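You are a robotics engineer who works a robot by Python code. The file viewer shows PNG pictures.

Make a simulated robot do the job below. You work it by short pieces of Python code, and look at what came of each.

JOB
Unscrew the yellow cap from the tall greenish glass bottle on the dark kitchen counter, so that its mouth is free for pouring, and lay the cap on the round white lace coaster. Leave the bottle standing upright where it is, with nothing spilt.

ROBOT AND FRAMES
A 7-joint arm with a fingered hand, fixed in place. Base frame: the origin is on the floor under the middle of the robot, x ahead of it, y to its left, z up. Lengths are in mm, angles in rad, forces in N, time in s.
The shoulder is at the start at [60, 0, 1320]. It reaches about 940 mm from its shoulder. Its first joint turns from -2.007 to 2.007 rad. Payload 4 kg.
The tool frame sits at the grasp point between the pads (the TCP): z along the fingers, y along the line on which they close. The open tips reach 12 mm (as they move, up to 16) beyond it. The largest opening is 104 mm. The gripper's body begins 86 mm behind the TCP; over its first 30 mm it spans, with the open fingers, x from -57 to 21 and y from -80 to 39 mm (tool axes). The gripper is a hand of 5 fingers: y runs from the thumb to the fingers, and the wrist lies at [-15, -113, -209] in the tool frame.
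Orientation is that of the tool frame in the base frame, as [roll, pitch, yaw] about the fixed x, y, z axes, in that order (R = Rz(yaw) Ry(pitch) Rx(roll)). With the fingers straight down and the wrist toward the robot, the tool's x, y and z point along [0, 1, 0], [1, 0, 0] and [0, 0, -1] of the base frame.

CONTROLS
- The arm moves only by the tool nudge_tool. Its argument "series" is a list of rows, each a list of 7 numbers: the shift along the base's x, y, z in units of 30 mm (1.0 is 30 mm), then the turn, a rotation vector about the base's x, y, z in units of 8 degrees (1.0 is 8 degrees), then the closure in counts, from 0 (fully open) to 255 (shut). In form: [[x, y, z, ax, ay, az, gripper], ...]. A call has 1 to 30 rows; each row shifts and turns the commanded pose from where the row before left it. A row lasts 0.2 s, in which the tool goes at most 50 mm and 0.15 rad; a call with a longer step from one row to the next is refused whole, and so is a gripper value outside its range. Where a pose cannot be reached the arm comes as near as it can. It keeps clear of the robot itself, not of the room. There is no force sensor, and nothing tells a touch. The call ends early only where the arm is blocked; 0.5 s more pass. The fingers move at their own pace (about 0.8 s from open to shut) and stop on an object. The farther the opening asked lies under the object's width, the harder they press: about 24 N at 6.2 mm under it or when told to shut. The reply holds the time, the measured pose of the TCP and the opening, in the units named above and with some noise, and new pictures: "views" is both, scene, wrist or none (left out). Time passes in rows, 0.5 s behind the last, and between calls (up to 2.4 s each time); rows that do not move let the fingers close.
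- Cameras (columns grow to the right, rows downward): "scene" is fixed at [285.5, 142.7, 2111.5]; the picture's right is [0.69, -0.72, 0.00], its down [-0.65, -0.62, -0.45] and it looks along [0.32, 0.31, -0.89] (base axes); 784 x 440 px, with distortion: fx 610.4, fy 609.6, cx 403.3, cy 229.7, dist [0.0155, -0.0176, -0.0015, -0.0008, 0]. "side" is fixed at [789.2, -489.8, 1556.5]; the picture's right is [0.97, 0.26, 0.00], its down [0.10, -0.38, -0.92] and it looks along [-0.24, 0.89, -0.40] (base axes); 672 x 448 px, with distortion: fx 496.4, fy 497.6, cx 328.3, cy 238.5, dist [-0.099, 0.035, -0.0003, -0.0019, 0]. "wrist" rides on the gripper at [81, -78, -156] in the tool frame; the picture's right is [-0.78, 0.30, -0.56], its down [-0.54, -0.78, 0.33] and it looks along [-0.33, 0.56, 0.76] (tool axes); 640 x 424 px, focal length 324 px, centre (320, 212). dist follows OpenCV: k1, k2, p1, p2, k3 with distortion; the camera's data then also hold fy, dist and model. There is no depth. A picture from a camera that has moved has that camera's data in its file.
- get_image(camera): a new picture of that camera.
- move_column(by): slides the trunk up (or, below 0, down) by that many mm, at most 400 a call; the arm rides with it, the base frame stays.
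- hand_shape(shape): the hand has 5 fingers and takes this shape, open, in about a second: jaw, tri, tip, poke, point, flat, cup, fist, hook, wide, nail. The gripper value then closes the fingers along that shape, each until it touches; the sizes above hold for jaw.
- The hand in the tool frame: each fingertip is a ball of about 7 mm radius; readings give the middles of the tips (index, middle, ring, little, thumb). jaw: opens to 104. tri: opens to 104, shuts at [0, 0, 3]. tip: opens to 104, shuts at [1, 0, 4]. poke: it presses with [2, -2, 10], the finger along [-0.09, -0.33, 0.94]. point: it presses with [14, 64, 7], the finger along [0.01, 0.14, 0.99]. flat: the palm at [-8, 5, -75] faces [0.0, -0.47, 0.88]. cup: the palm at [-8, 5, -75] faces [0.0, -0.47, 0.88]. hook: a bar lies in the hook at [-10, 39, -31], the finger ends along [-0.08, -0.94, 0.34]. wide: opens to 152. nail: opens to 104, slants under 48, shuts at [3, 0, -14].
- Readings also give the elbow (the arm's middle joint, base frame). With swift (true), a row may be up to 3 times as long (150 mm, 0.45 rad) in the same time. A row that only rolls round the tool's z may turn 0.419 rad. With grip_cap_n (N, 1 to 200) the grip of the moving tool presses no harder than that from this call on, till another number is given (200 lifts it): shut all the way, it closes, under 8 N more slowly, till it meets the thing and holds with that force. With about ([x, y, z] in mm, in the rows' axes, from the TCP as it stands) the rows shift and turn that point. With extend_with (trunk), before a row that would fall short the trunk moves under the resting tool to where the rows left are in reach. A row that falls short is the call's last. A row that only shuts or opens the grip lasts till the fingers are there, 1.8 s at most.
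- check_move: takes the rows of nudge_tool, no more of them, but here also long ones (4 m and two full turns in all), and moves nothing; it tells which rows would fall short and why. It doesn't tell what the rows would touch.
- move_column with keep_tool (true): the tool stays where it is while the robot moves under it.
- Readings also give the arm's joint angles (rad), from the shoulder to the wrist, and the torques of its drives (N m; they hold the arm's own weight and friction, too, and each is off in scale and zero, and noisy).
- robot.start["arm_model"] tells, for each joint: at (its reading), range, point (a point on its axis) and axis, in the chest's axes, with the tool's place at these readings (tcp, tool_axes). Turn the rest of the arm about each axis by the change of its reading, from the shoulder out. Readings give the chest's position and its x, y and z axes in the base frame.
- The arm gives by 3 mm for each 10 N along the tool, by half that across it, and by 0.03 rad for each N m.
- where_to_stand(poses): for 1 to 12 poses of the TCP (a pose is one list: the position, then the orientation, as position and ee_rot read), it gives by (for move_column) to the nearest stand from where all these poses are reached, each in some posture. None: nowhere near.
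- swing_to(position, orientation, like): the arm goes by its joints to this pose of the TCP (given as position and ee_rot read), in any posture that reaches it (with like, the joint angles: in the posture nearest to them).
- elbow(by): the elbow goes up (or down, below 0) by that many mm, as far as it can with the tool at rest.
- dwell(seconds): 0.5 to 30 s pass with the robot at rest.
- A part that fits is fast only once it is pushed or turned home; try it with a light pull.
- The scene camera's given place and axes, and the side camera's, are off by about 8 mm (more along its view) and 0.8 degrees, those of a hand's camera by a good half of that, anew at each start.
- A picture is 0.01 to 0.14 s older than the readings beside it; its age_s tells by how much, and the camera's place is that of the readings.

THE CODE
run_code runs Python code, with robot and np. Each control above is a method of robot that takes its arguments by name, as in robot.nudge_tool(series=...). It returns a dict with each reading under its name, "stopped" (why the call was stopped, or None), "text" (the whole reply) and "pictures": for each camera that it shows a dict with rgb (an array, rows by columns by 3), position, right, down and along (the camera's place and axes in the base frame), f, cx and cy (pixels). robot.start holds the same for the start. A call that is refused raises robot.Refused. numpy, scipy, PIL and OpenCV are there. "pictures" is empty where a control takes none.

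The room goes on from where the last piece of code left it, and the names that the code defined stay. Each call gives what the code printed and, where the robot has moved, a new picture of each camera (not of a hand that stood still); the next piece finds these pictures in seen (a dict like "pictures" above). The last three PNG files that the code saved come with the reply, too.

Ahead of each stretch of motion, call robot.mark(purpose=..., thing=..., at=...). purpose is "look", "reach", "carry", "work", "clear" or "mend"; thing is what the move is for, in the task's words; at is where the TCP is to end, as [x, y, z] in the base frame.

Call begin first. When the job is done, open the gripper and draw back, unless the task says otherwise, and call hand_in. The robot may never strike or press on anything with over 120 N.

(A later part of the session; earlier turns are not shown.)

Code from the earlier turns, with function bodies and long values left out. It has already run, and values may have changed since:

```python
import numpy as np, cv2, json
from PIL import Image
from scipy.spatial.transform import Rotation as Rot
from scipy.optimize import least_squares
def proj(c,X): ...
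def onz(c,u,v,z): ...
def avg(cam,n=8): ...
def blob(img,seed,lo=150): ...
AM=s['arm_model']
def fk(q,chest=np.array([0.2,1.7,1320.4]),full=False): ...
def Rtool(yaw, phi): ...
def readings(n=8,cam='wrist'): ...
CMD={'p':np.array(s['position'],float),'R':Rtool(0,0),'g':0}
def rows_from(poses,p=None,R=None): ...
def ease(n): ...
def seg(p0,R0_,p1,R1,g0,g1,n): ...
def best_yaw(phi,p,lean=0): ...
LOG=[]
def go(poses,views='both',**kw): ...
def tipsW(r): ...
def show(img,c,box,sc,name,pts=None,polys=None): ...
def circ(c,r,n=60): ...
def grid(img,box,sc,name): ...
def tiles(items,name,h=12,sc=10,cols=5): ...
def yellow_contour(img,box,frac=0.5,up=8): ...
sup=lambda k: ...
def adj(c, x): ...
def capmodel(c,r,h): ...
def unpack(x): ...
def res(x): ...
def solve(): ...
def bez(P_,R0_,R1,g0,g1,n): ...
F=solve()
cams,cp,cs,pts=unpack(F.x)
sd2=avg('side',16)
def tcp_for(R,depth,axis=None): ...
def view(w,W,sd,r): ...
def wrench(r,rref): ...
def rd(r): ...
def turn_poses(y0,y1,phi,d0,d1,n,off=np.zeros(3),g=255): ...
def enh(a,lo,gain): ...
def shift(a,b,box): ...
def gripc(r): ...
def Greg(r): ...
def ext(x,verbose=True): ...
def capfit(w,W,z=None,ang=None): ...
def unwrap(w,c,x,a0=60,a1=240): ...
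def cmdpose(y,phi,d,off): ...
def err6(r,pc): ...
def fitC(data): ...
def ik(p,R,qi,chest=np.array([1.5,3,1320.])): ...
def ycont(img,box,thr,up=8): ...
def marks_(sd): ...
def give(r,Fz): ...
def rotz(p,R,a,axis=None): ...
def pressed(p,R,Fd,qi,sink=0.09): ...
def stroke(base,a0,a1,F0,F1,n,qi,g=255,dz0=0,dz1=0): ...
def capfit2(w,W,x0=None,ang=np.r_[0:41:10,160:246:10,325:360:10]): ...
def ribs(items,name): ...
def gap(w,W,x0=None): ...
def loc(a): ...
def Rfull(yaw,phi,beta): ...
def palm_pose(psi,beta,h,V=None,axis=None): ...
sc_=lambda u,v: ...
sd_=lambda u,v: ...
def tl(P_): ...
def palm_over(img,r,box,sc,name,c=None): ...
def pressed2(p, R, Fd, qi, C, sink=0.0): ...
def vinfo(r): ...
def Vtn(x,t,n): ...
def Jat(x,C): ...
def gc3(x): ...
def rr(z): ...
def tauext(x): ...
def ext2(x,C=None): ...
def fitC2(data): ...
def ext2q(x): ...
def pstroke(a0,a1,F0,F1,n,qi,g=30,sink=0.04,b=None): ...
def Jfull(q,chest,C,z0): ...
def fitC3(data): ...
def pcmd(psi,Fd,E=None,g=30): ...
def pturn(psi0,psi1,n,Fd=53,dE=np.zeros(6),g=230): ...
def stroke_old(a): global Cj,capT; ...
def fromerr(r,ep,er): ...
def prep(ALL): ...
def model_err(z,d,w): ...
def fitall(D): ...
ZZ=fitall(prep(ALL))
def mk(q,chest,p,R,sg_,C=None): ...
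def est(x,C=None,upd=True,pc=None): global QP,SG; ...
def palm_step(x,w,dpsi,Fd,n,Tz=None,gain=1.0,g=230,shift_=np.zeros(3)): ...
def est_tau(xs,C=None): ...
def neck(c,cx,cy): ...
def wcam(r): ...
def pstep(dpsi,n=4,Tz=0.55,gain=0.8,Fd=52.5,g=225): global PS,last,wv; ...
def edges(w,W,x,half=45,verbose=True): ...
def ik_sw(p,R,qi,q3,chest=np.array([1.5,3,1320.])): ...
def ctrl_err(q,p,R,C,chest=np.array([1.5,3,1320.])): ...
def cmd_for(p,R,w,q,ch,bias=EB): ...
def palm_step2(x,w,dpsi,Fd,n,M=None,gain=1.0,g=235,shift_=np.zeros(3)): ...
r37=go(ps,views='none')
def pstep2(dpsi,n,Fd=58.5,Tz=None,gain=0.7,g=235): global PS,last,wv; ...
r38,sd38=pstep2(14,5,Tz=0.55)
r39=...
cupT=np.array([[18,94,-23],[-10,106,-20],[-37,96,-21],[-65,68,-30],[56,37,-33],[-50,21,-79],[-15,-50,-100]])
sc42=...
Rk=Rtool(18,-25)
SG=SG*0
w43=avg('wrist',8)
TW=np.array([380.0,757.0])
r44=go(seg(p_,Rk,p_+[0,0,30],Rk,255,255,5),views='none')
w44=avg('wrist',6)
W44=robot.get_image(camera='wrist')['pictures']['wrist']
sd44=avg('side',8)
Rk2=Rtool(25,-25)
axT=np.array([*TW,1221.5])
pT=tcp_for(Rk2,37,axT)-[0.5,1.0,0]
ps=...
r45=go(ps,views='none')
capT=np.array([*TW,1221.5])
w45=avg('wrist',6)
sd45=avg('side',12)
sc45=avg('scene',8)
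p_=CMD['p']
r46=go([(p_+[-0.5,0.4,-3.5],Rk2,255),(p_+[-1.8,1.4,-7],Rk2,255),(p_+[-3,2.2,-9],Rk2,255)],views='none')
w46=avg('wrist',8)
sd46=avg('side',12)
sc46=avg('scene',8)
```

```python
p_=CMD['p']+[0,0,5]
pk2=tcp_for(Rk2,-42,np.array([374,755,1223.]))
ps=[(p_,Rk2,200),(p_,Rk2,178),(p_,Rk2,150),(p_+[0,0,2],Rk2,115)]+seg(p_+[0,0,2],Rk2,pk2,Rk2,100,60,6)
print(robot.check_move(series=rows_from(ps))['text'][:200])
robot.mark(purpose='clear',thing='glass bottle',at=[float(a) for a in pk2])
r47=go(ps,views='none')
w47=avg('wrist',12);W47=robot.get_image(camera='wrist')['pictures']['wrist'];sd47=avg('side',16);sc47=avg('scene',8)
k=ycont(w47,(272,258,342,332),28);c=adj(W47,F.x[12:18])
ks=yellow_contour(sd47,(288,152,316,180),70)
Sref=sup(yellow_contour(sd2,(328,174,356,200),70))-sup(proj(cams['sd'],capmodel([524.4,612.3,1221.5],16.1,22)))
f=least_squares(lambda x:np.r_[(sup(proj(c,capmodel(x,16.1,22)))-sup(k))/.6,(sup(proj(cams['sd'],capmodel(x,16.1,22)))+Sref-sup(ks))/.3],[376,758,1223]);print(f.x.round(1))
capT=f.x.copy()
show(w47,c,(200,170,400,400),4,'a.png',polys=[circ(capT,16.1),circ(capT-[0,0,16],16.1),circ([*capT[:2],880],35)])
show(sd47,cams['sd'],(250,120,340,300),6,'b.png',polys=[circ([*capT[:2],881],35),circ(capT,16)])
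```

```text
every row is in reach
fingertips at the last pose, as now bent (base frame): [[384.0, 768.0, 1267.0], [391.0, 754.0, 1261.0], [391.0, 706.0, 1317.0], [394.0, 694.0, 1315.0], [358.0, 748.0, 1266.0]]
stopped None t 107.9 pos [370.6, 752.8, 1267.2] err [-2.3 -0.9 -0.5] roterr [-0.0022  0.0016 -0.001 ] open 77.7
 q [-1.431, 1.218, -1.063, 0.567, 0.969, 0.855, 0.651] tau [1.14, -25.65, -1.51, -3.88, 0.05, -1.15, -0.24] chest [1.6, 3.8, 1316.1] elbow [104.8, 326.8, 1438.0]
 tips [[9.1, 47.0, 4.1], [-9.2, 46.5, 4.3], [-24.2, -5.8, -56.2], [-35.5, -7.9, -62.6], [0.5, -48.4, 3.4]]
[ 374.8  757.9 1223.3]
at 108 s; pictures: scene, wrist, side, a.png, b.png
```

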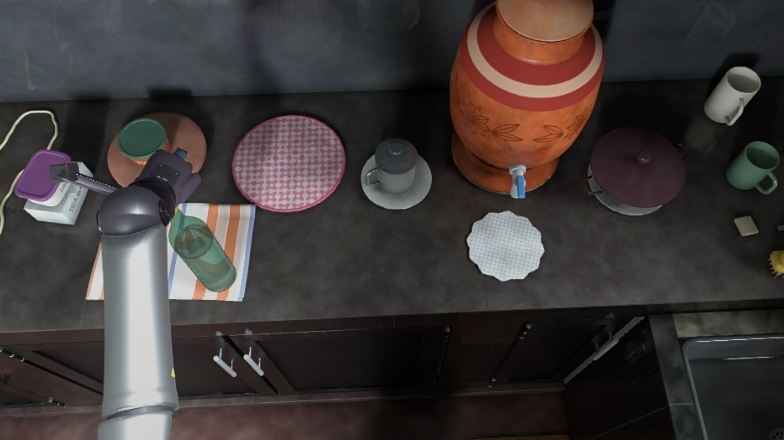

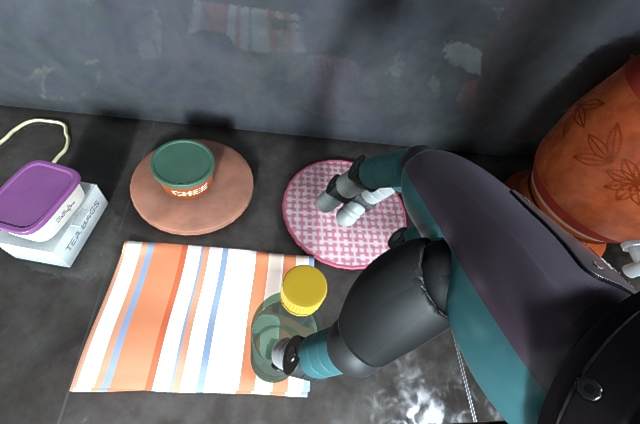

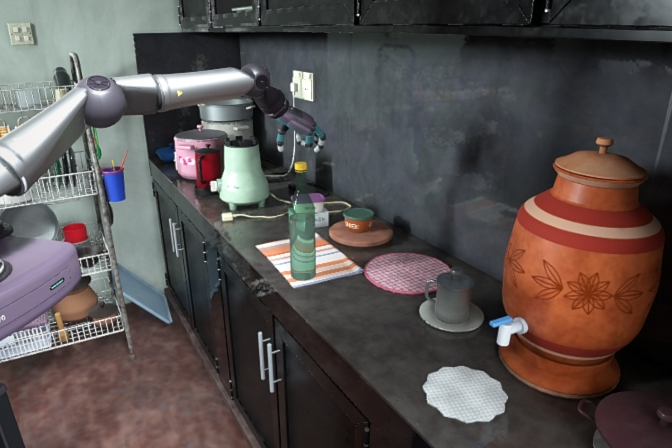

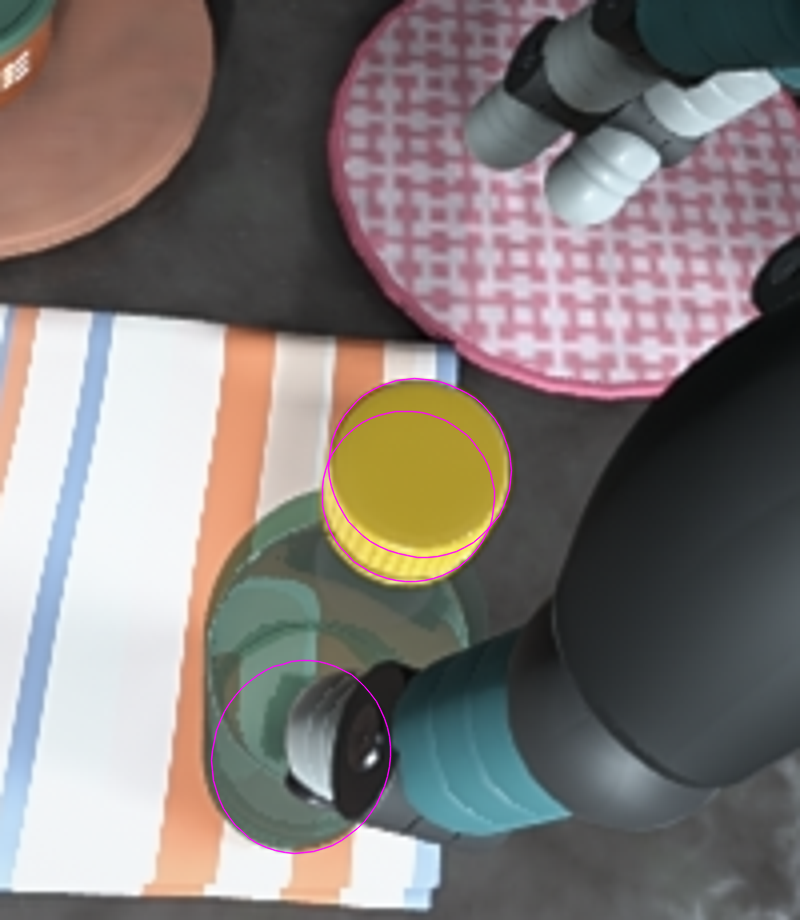

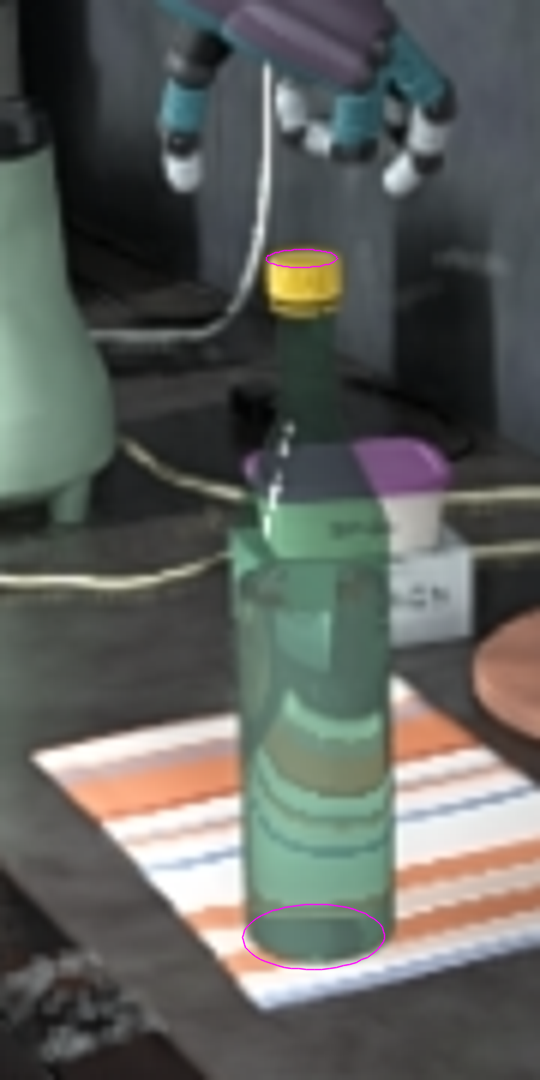

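```python
PS=61;BETA=39.5;VP=Vtn(-22.4,29.0,-4.0)
ph,Rh=palm_pose(PS,BETA,40)
qh,e=ik_sw(ph,Rh,np.array([-1.6,1.5,-1.3,0.9,-0.2,-0.4,1.4]),-1.3);print(qh.round(2),e)
qa=np.array(r47['joint angles']);o=[]
cup2=np.vstack([cupT,[[-22,33,-66],[-14,70,-40],[-33,65,-42]]])
for t in np.linspace(0,1,11):
    p,R=fk(qa+(qh-qa)*t,np.array(r47['chest position']));Tt=cup2@R.T+p;near=np.linalg.norm(Tt[:,:2]-capT[:2],axis=1)<70
    o.append((int(Tt[:,2].min()-capT[2]),int(Tt[near,2].min()-capT[2]) if near.any() else None,int(Tt[:,2].max())))
print(o)
if min(a for a,b,c in o)>5:
    robot.mark(purpose='reach',thing='yellow cap',at=[float(a) for a in palm_pose(PS,BETA,0)[0]])
    r48=robot.hand_shape(shape='cup')
    r49=robot.swing_to(position=[float(a) for a in ph],orientation=[float(a) for a in Rot.from_matrix(Rh).as_euler('xyz')],like=[float(a) for a in qh])
    CMD['p'],CMD['R'],CMD['g']=ph.copy(),Rh.copy(),0;rd(r49);vinfo(r49)
    w49=avg('wrist',16);W49=robot.get_image(camera='wrist')['pictures']['wrist'];sd49=avg('side',12)
    show(w49,adj(W49,F.x[12:18]),(290,250,430,370),7,'a.png',polys=[circ(capT,16.1),circ(capT-[0,0,16.1],16.1),circ(capT-[0,0,21.3],16.1)])
    edges(w49,W49,capT+[0,0,1.5])
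```

```text
[-1.7   1.5  -1.3   0.97 -0.42 -0.31  1.72] 0.0005953058771534448
[(47, 98, 1355), (48, 94, 1340), (54, None, 1328), (63, None, 1319), (73, None, 1327), (81, None, 1335), (72, 93, 1338), (61, 84, 1334), (47, 67, 1323), (30, 44, 1302), (10, 31, 1271)]
t 112.1 pos [362.5, 782.3, 1193.0] err [-0.6 -0.7  0.4] roterr [-0.0039 -0.0013 -0.0005] open 60.2
 q [-1.688, 1.44, -1.218, 0.991, -0.407, -0.304, 1.597] tau [1.4, -23.28, -5.09, -2.22, 0.54, -0.22, -0.25] chest [-0.0, 3.6, 1314.6]
 tips [[19.1, 98.1, -27.1], [-10.6, 109.6, -23.9], [-37.4, 101.4, -28.1], [-64.4, 73.6, -36.9], [53.0, 39.9, -33.9]]
  V-cap [-0.7 -0.4 40.5] cap x,t,n -22.7 21.7 35.8 beta 39.3 roll 0.2
el 18.1 [[15.63, 20.98], [15.7, 21.04], [15.72, 21.08], [15.76, 21.11], [15.78, 21.1]] [5.35, 5.34, 5.36, 5.35, 5.32]
at 112 s; pictures: scene, wrist, side, a.png
```

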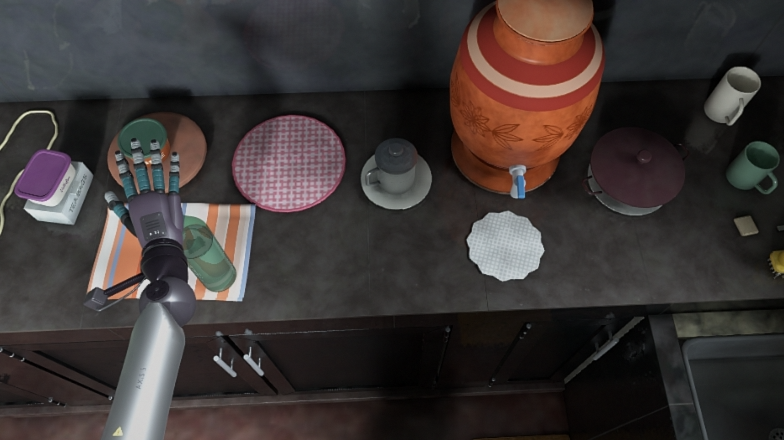

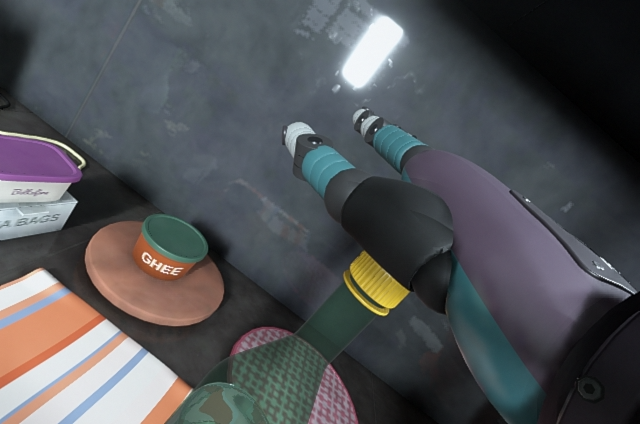

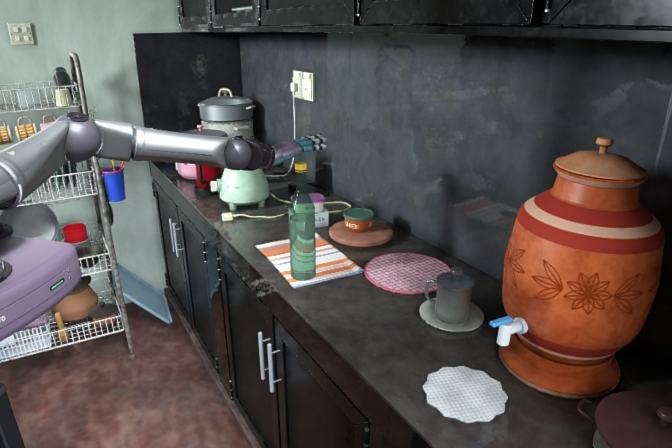

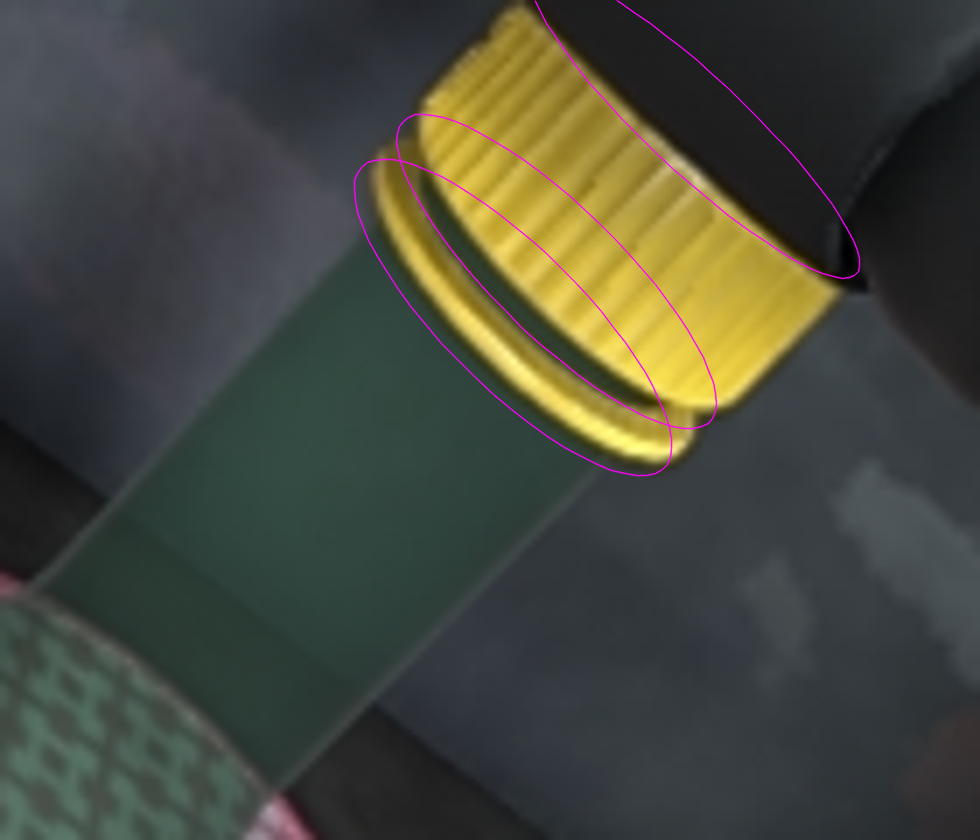

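```python
import inspect
print(CMD, capT, PS, BETA, VP)
from PIL import Image
for c in ['scene','side','wrist']:
    im=robot.get_image(camera=c)
    p=im['pictures'][c]['rgb']
    Image.fromarray(p).save(f'/tmp/now_{c}.png')
```

```text
{'p': array([ 363.07789814,  782.99408105, 1192.6464945 ]), 'R': array([[-0.87461971,  0.37409102,  0.30837684],
       [ 0.48480962,  0.67487807,  0.55632655],
       [ 0.        ,  0.63607822, -0.77162458]]), 'g': 0} [ 374.7793555   757.90036531 1223.32614805] 61 39.5 [-22.4   32.4  -64.89]
at 112 s; pictures: now_scene.png, now_side.png, now_wrist.png
```

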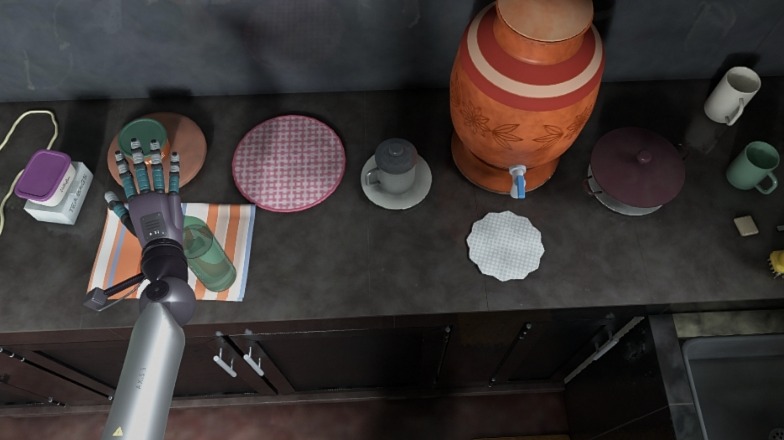

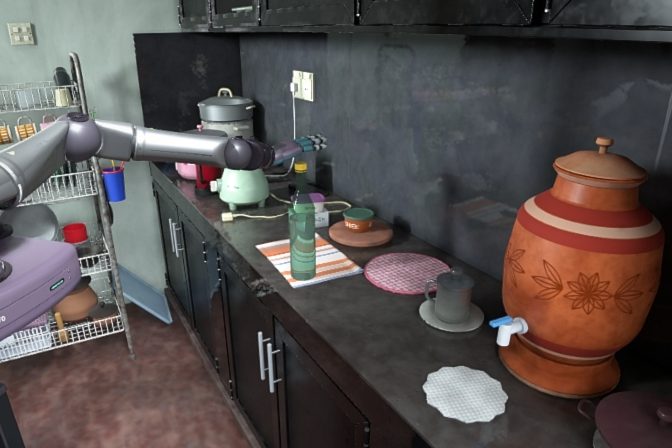

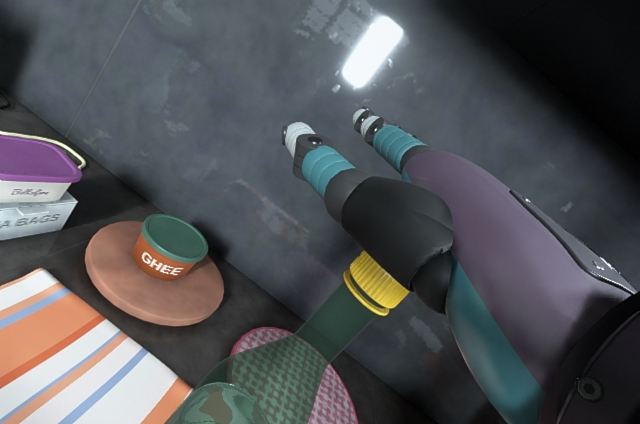

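```python
import linecache
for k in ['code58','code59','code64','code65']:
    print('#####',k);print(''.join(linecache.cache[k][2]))
q=np.array(r49['joint angles']);ch=np.array(r49['chest position'])
for psi in [61,70,80,90,100]:
    out=[]
    for Fd in [45,50,55,58]:
        p0,R0=palm_pose(psi,BETA,-0.8)
        p_,R_,q1=cmd_for(p0,R0,[0,0,-Fd,0.15,0,0.45],q,ch)
        z=ZZ.copy();z[7]=-20
        out.append((Fd,np.linalg.norm(p_-p0).round(1),np.linalg.norm(model_err(z,mk(q1,ch,p0,R0,np.zeros(7)),np.array([0,0,-Fd,0.15,0,0.45]))[:3]*1000).round(1)))
    print(psi,out,q1.round(2));q=q1
for x in (r37,r38,r39): print(x['stopped'],x['position'],x['text'][:200])
print(robot.start['arm_model'])
```

```text
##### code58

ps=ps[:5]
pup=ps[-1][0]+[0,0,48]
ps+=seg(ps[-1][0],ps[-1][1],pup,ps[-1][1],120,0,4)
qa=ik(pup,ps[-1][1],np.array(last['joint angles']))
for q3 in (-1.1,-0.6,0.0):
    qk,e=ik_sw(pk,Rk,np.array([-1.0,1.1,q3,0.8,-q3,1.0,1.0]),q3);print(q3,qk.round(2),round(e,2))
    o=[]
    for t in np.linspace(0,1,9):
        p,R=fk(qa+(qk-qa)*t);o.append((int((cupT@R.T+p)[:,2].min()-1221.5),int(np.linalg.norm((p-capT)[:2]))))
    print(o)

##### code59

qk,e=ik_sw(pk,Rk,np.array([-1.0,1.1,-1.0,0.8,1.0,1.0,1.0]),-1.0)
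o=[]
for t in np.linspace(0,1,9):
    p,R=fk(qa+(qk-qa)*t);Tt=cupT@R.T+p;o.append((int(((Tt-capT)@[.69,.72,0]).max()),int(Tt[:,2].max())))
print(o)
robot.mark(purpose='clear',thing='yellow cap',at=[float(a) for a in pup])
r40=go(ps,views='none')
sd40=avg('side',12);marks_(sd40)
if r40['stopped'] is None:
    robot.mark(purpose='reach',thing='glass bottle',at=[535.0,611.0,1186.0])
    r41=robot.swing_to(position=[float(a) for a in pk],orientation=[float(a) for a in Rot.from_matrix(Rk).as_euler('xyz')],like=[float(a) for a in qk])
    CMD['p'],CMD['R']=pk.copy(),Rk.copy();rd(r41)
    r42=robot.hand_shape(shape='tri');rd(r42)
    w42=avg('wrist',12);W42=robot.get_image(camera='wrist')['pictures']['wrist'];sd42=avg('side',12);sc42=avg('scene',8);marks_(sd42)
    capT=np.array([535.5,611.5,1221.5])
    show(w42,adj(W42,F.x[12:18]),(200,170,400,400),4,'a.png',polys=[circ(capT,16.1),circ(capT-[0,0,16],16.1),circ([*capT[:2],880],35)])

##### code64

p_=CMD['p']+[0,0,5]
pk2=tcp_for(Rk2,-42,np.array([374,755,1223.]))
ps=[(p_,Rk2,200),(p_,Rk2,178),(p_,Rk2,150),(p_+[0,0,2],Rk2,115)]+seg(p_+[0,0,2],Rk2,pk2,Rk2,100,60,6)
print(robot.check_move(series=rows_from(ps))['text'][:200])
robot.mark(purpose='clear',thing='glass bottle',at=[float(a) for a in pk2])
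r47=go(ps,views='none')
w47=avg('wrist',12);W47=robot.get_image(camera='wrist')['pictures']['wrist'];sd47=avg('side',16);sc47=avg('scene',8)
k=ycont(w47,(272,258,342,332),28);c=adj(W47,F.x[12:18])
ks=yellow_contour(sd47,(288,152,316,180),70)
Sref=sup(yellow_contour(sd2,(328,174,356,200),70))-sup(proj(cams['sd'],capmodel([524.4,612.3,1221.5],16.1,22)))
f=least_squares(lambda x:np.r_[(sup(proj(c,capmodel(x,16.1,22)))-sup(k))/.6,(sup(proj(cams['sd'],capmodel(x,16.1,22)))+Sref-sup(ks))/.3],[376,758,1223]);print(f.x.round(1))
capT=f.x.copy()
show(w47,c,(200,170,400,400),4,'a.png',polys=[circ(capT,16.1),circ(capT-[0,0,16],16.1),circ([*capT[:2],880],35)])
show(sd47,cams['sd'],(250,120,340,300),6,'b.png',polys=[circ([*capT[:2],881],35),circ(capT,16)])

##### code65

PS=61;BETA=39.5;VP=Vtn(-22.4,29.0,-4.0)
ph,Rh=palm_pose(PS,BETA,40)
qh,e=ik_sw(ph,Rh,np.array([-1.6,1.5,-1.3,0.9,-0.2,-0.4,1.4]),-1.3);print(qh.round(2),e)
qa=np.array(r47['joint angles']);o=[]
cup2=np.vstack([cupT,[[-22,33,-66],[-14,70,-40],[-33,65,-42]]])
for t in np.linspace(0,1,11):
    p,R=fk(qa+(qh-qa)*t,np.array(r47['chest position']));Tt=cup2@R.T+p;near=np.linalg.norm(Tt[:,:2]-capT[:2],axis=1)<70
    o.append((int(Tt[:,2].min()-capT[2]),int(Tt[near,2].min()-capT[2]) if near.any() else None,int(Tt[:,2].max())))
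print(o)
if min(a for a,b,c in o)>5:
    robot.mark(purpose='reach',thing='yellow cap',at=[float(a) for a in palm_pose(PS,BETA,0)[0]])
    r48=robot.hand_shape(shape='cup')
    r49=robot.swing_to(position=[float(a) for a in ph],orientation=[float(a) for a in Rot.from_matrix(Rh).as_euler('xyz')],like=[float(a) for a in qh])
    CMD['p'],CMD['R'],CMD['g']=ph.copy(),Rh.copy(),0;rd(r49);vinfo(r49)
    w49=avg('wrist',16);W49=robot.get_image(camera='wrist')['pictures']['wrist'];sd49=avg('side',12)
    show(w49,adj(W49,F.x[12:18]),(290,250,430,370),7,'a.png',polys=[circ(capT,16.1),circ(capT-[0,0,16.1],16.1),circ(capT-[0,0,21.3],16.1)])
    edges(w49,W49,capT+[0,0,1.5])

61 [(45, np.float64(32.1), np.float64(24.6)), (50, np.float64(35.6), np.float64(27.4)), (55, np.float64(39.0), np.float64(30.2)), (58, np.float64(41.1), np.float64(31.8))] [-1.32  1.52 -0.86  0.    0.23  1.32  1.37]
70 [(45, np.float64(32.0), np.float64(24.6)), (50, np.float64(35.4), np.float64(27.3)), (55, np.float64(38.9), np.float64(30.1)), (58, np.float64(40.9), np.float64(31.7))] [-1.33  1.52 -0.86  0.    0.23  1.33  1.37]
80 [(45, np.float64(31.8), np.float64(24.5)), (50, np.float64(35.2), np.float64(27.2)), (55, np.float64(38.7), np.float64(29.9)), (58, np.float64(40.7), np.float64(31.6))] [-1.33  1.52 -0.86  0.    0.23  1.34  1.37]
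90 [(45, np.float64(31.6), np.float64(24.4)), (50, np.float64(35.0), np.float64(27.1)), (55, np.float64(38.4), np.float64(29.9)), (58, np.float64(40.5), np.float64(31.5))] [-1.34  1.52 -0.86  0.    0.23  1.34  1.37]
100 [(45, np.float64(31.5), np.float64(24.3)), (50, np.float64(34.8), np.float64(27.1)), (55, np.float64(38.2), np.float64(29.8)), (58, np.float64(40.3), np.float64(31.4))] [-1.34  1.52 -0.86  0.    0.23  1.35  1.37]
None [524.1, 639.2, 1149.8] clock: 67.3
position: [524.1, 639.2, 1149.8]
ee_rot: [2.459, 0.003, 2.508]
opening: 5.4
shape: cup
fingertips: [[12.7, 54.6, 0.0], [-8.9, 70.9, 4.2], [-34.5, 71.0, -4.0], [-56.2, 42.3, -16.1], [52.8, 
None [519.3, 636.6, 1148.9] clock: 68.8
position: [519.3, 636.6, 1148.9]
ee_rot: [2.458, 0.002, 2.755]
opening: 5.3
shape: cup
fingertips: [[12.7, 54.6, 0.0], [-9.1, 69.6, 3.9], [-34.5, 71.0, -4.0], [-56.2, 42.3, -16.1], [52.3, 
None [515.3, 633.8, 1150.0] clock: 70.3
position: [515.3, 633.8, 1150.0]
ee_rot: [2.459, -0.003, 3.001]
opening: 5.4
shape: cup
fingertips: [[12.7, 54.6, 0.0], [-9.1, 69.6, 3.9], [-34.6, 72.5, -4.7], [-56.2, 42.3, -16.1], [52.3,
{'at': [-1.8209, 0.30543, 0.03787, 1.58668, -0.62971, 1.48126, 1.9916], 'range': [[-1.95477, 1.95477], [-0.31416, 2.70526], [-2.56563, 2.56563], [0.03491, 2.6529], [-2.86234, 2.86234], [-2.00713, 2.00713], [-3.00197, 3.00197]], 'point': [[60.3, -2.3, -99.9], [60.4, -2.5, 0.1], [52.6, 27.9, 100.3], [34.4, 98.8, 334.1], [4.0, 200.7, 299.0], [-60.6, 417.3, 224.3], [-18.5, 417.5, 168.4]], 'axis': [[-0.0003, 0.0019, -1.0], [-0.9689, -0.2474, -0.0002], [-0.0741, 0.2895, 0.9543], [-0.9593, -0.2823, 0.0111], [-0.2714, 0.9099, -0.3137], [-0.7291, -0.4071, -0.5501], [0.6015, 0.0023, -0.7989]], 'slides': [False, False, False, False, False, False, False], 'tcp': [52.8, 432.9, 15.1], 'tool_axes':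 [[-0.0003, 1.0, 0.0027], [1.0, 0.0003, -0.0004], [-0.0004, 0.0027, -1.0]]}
at 112 s; pictures: none, as the robot has not moved
```

```python
R0=np.array(AM['tool_axes']).T
q=np.array(r49['joint angles']);ch=np.array(r49['chest position'])
print(fk(q,ch)[0],r49['position'])
def perr(psi,Fd,q,ch,Tz=0.45,axis=None):
    pA,RA=palm_pose(psi,BETA,-0.8,axis=axis)
    p_,R_,q1=cmd_for(pA,RA,[0,0,-Fd,0.15,0,Tz],q,ch)
    z=ZZ.copy();z[7]=-20
    return float(np.linalg.norm(p_-pA).round(1)),float(np.linalg.norm(model_err(z,mk(q1,ch,pA,RA,np.zeros(7)),np.array([0,0,-Fd,0.15,0,Tz]))[:3]*1000).round(1)),q1
for psi in [61,70,80,90,100]:
    o=[]
    for Fd in [45,50,55,58]:
        a_,b_,q1=perr(psi,Fd,q,ch);o.append((Fd,a_,b_))
    print(psi,o,q1.round(2));q=q1
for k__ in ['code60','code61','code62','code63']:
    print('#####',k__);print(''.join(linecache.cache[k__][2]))
for x in LOG[-16:]: print(x['clock'],x['stopped'],x['position'],x['chest position'])
```

```text
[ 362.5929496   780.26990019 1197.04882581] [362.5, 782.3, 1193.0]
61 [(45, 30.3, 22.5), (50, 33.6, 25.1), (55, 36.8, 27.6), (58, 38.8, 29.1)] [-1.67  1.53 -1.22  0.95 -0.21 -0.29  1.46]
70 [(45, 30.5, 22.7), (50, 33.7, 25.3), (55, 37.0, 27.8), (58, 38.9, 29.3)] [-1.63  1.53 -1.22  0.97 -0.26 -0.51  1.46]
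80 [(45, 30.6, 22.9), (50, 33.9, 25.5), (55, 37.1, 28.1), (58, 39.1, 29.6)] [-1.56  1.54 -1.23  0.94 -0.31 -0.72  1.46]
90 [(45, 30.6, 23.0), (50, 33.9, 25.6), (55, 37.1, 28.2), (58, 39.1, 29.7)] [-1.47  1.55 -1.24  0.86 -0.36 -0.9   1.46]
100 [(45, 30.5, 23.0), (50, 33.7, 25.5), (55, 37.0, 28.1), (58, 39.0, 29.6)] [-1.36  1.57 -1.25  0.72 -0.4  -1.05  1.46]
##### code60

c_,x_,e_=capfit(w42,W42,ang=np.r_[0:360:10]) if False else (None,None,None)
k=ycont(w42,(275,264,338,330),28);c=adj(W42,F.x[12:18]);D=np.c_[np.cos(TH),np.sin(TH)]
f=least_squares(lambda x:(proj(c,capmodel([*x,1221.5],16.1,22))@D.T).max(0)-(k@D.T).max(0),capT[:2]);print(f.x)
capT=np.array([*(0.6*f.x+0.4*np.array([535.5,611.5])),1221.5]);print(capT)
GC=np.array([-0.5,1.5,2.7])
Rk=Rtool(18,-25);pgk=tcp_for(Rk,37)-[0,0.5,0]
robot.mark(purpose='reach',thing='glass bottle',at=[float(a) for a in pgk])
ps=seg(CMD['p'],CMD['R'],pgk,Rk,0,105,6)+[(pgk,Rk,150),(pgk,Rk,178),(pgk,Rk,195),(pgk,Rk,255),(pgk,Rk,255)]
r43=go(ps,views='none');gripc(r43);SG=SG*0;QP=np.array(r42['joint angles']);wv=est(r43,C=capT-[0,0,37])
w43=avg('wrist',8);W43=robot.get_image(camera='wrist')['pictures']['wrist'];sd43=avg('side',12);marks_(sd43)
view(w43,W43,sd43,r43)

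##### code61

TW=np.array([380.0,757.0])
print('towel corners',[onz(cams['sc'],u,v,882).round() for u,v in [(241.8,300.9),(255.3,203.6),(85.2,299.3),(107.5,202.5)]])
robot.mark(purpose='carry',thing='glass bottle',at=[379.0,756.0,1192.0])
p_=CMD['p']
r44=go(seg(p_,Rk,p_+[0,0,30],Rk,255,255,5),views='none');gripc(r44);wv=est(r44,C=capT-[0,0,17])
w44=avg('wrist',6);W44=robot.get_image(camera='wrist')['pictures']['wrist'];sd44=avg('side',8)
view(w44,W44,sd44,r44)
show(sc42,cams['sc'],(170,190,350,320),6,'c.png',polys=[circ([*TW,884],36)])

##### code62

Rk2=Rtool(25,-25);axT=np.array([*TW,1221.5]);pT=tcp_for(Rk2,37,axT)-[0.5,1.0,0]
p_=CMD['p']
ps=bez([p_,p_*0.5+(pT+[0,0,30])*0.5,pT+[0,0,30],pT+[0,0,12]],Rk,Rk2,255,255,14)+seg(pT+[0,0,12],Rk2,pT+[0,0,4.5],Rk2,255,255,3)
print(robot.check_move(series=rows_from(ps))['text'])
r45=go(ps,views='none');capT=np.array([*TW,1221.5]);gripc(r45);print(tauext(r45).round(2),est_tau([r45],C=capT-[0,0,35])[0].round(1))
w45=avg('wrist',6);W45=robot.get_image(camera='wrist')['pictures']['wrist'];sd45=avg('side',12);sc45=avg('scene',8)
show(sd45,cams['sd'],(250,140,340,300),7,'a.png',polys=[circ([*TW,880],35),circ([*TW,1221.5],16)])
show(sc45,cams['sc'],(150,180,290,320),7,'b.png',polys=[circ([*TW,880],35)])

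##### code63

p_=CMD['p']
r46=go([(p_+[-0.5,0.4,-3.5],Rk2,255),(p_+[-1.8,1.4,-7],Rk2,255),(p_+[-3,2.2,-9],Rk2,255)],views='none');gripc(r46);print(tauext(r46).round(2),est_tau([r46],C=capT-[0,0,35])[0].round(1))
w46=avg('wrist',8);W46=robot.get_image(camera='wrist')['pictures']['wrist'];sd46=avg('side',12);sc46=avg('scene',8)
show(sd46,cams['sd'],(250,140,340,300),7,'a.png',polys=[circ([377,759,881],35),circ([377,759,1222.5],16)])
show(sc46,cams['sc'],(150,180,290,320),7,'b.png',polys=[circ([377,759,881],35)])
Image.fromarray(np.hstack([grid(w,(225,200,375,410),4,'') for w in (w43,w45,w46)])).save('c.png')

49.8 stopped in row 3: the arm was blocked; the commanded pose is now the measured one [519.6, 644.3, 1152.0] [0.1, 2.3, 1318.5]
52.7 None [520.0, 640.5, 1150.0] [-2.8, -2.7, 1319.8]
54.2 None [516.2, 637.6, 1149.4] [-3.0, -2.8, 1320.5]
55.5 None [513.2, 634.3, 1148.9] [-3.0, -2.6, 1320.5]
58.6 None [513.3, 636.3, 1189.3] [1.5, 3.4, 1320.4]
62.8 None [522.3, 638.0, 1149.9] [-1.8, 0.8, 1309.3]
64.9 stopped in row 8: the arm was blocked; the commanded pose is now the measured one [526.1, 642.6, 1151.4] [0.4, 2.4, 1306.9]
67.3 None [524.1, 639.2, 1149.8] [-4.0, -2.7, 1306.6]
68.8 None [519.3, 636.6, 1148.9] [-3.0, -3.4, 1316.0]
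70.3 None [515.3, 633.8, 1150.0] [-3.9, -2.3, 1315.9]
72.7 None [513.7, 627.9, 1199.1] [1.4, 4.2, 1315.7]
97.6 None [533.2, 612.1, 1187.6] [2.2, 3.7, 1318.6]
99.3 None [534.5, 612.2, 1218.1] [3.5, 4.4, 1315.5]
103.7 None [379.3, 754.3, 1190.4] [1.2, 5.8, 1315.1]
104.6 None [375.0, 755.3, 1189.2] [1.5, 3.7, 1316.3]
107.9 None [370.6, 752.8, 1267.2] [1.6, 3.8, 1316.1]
at 112 s; pictures: none, as the robot has not moved
```

```python
def marks_(sd):
    try: print('  foot',shift(sd49,sd,(284,256,322,286)),'shoulder',shift(sd49,sd,(284,180,320,210)),'towel',shift(sd49,sd,(256,238,286,272)),shift(sd49,sd,(320,250,366,284)))
    except Exception as ex_: print('  marks failed',str(ex_)[:60])
SG=SG*0;QP=np.array(r49['joint angles'])
q=np.array(r49['joint angles']);ch=np.array(r49['chest position'])
pa_,Ra_,q=cmd_for(*palm_pose(PS,BETA,5),np.zeros(6),q,ch)
ps=bez([CMD['p'],pa_+[0,0,18],pa_],CMD['R'],Ra_,0,60,5)
for Fd,h in [(0,0.5),(8,0),(19,-0.5),(30,-1)]:
    p_,R_,q=cmd_for(*palm_pose(PS,BETA,h),[0,0,-Fd,0,0,0],q,ch);ps.append((p_,R_,60))
print(np.round([p for p,R,g in ps]-CMD['p'],1))
print(robot.check_move(series=rows_from(ps))['text'][:200])
robot.mark(purpose='reach',thing='yellow cap',at=[float(a) for a in palm_pose(PS,BETA,0)[0]])
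r50=go(ps,views='none');vinfo(r50);wv=est(r50);last=r50
sd50=avg('side',12);marks_(sd50)
show(sd50,cams['sd'],(250,120,370,300),6,'b.png',polys=[circ([*capT[:2],882],35),circ(capT,16)])
```

```text
[[  0.3  -0.1  -5.4]
 [  0.6  -0.2 -13.5]
 [  0.9  -0.3 -22.8]
 [  1.   -0.3 -30.9]
 [  1.   -0.3 -36.2]
 [  1.   -0.3 -40.7]
 [  1.9   0.6 -46.2]
 [  3.1   1.7 -53.7]
 [  4.3   2.9 -61.1]]
every row is in reach
fingertips at the last pose, as now bent (base frame): [[381.0, 845.0, 1215.0], [411.0, 841.0, 1220.0], [431.0, 819.0, 1217.0], [441.0, 783.0, 1206.0], [326.0, 819.0, 1185.0]]
stopped None t 114.5 pos [363.1, 782.9, 1149.8] err [-4.2 -3.  18.3] roterr [-0.0192 -0.0149  0.0052] open 41.4
 q [-1.67, 1.581, -1.292, 0.923, -0.255, -0.298, 1.59] tau [0.83, 1.17, 9.55, 2.34, -1.38, -0.45, 0.06] chest [-1.3, -1.0, 1322.5] elbow [27.3, 347.2, 1320.1]
 tips [[17.7, 89.2, -16.9], [-9.6, 96.4, -9.9], [-37.1, 92.0, -18.3], [-63.5, 70.7, -32.6], [52.3, 41.8, -34.8]]
  V-cap [ 0.2  0.4 -2.7] cap x,t,n -22.4 28.9 -6.7 beta 39.1 roll 0.1
   wrench on cap [ -2.75  -3.18 -33.43   0.05   0.06   0.01]
  foot [0.11 0.02] shoulder [ 0.08 -0.01] towel [-0.08  0.  ] [ 0.02 -0.02]
at 114 s; pictures: scene, wrist, side, b.png
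```

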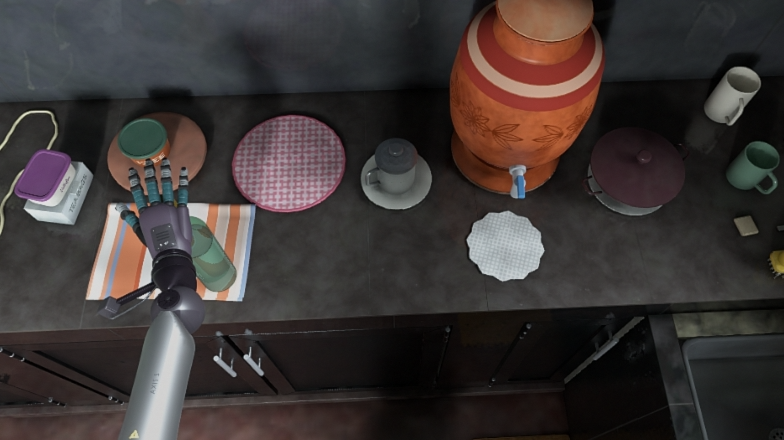

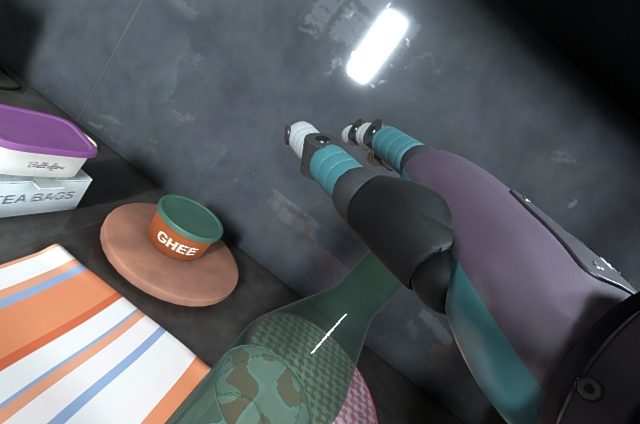

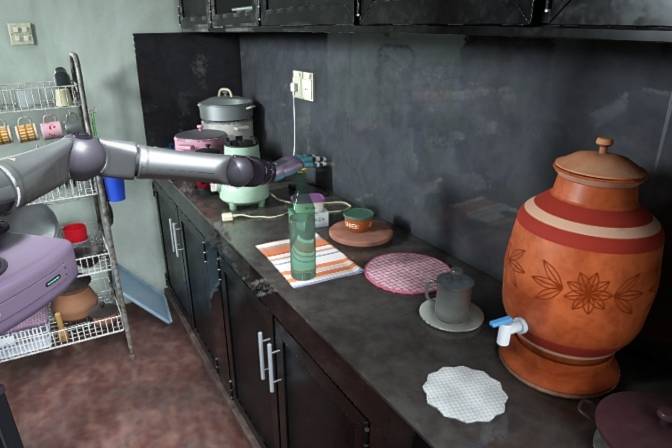

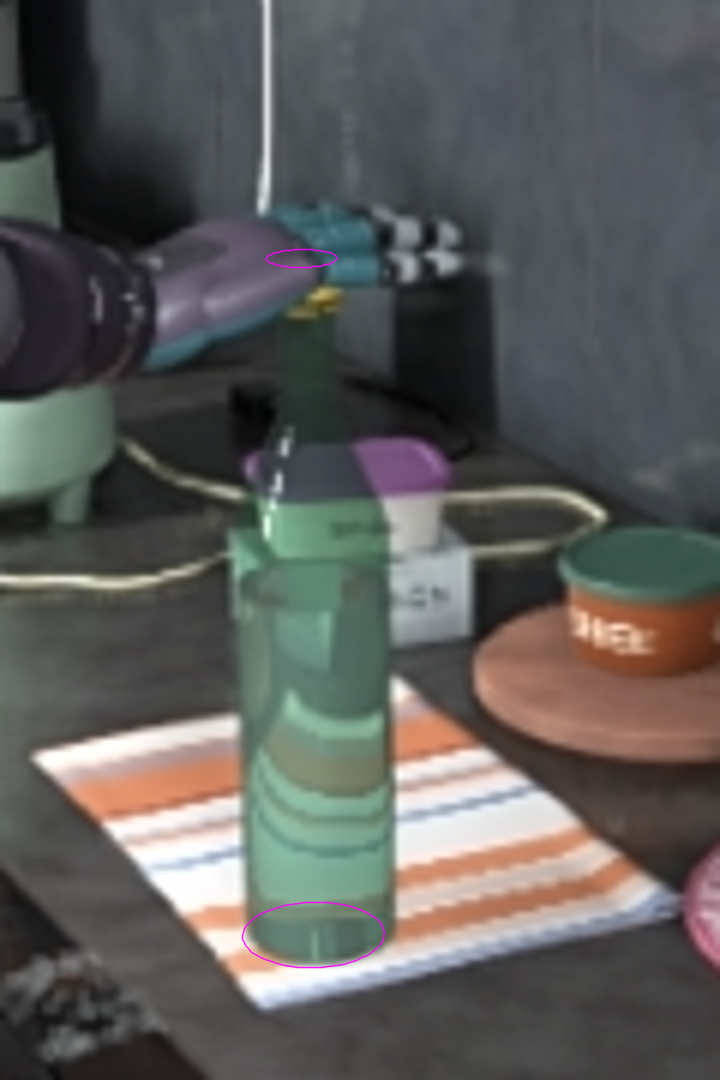

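```python
p_,R_=CMD['p'],CMD['R']
pre=[(p_,R_,150),(p_,R_,235),(p_,R_,235)]
ps=pre+palm_step2(last,wv,0,53,4,M=[0.15,0.05,0.08],gain=0.7,shift_=np.array([0,0,0.3]))
print('cmd offset',np.round(ps[-1][0]-np.array(last['position']),1),np.linalg.norm(ps[-1][0]-np.array(last['position'])).round(1))
assert np.linalg.norm(ps[-1][0]-np.array(last['position']))<37
robot.mark(purpose='work',thing='yellow cap',at=[float(a) for a in palm_pose(100,BETA,0)[0]])
r51=go(ps,views='none');vinfo(r51);wv=est(r51);last=r51
sd51=avg('side',12);marks_(sd51)
if r51['stopped'] is None and np.hypot(*wv[:2])<6.5 and -wv[2]<60:
    r52,sd52=pstep2(13,5,Fd=min(55,-wv[2]+1),Tz=0.55)
```

```text
controller error 26.5
cmd offset [  7.4   6.2 -31. ] 32.5
stopped None t 116.8 pos [366.0, 784.9, 1152.3] err [-4.5 -4.2 33.5] roterr [-0.0108 -0.0286  0.0038] open 14.5
 q [-1.653, 1.595, -1.304, 0.894, -0.225, -0.288, 1.581] tau [1.46, 16.78, 17.75, 4.67, -2.67, -0.31, 0.15] chest [-3.6, -2.8, 1323.8] elbow [29.4, 350.3, 1313.0]
 tips [[14.5, 65.5, -2.7], [-8.5, 74.0, 3.4], [-34.4, 75.9, -5.8], [-60.1, 59.6, -23.3], [45.5, 45.2, -38.0]]
  V-cap [ 3.   1.6 -0.5] cap x,t,n -20.5 26.2 -5.0 beta 39.8 roll -0.1
   wrench on cap [ -2.53  -3.53 -54.09  -0.48   0.35   0.03]
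  foot [-0.05  0.05] shoulder [ 0.39 -0.  ] towel [-0.08 -0.01] [ 0.01 -0.01]
   controller error 27.8
stopped None t 118.4 pos [360.9, 784.9, 1151.7] err [-3.8 -3.1 34.3] roterr [-0.0025 -0.034  -0.0045] open 14.5
 q [-1.574, 1.613, -1.347, 0.883, -0.246, -0.597, 1.573] tau [1.24, 17.52, 14.6, 3.83, -5.41, -0.33, 0.13] chest [-3.5, -2.8, 1323.7] elbow [59.3, 350.5, 1308.2]
 tips [[14.5, 65.5, -2.7], [-9.1, 74.9, 3.0], [-34.4, 75.9, -5.8], [-60.1, 59.6, -23.3], [45.5, 45.2, -38.0]]
  V-cap [ 3.8  5.5 -1. ] cap x,t,n -20.2 22.9 -6.2 beta 39.4 roll -0.2
   wrench on cap [ -1.11  -2.91 -53.48  -0.56   0.31   0.2 ]
  foot [-0.17  0.05] shoulder [0.88 0.02] towel [-0.05  0.02] [-0.02  0.  ]
at 118 s; pictures: scene, wrist, side
```

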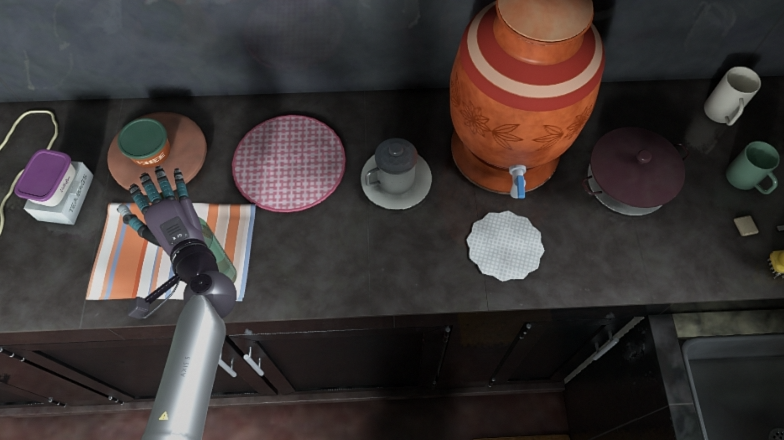

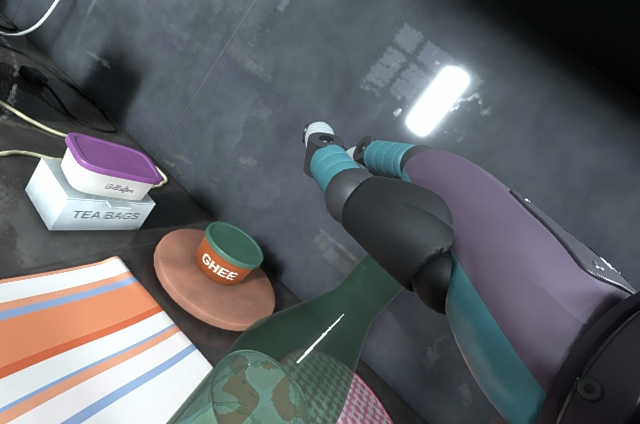

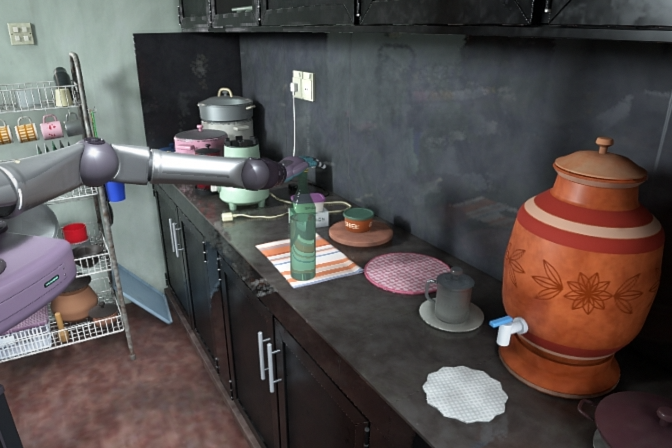

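```python
w52=avg('wrist',12);W52=robot.get_image(camera='wrist')['pictures']['wrist'];sc52=avg('scene',10)
cW=adj(W52,F.x[12:18])
def botl(a,b=None):
    b=a if b is None else b
    o=[]
    for z,r in [(882,35.5),(960,35.5),(1040,35.5),(1157,12.5),(1175,12.5),(1195,12.5)]:
        t=(z-882)/341;o.append(circ([*(np.array(a[:2])*(1-t)+np.array(b[:2])*t),z],r))
    return o
show(w52,cW,(150,230,420,424),5,'a.png',polys=botl(capT))
ims=[]
for s_ in (sd49,sd50,sd51,sd52):
    ims.append(np.array(Image.fromarray(s_[160:290,280:325]).resize((45*8,130*8),Image.BICUBIC)))
Image.fromarray(np.hstack(ims)).save('b.png')
show(sc52,cams['sc'],(150,190,270,310),8,'c.png',polys=[circ([*capT[:2],882],35.5)])
for s_ in (sd50,sd51,sd52):
    print([shift(sd49,s_,b)[0] for b in [(290,182,312,194),(285,205,320,225),(285,225,320,245),(285,245,320,265),(285,265,320,283)]])
for x in (r50,r51,r52): print(tauext(x).round(2),est_tau([x])[0].round(2))
```

```text
[np.float32(0.07), np.float32(0.15), np.float32(0.09), np.float32(0.09), np.float32(0.1)]
[np.float32(0.56), np.float32(0.38), np.float32(0.19), np.float32(0.03), np.float32(-0.08)]
[np.float32(1.18), np.float32(0.77), np.float32(0.37), np.float32(0.09), np.float32(-0.22)]
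[-0.22 24.33 13.58  3.05 -1.84 -0.39  0.27] [ -0.07   0.94 -34.9    0.03   0.09   0.09]
[ 0.43 39.63 21.3   5.17 -3.07 -0.22  0.36] [  0.52   0.57 -56.11  -0.01   0.13   0.12]
[ 0.21 40.58 17.87  4.08 -6.13 -0.23  0.34] [ -0.36  -0.03 -55.4   -0.07   0.18   0.12]
at 118 s; pictures: a.png, b.png, c.png
```

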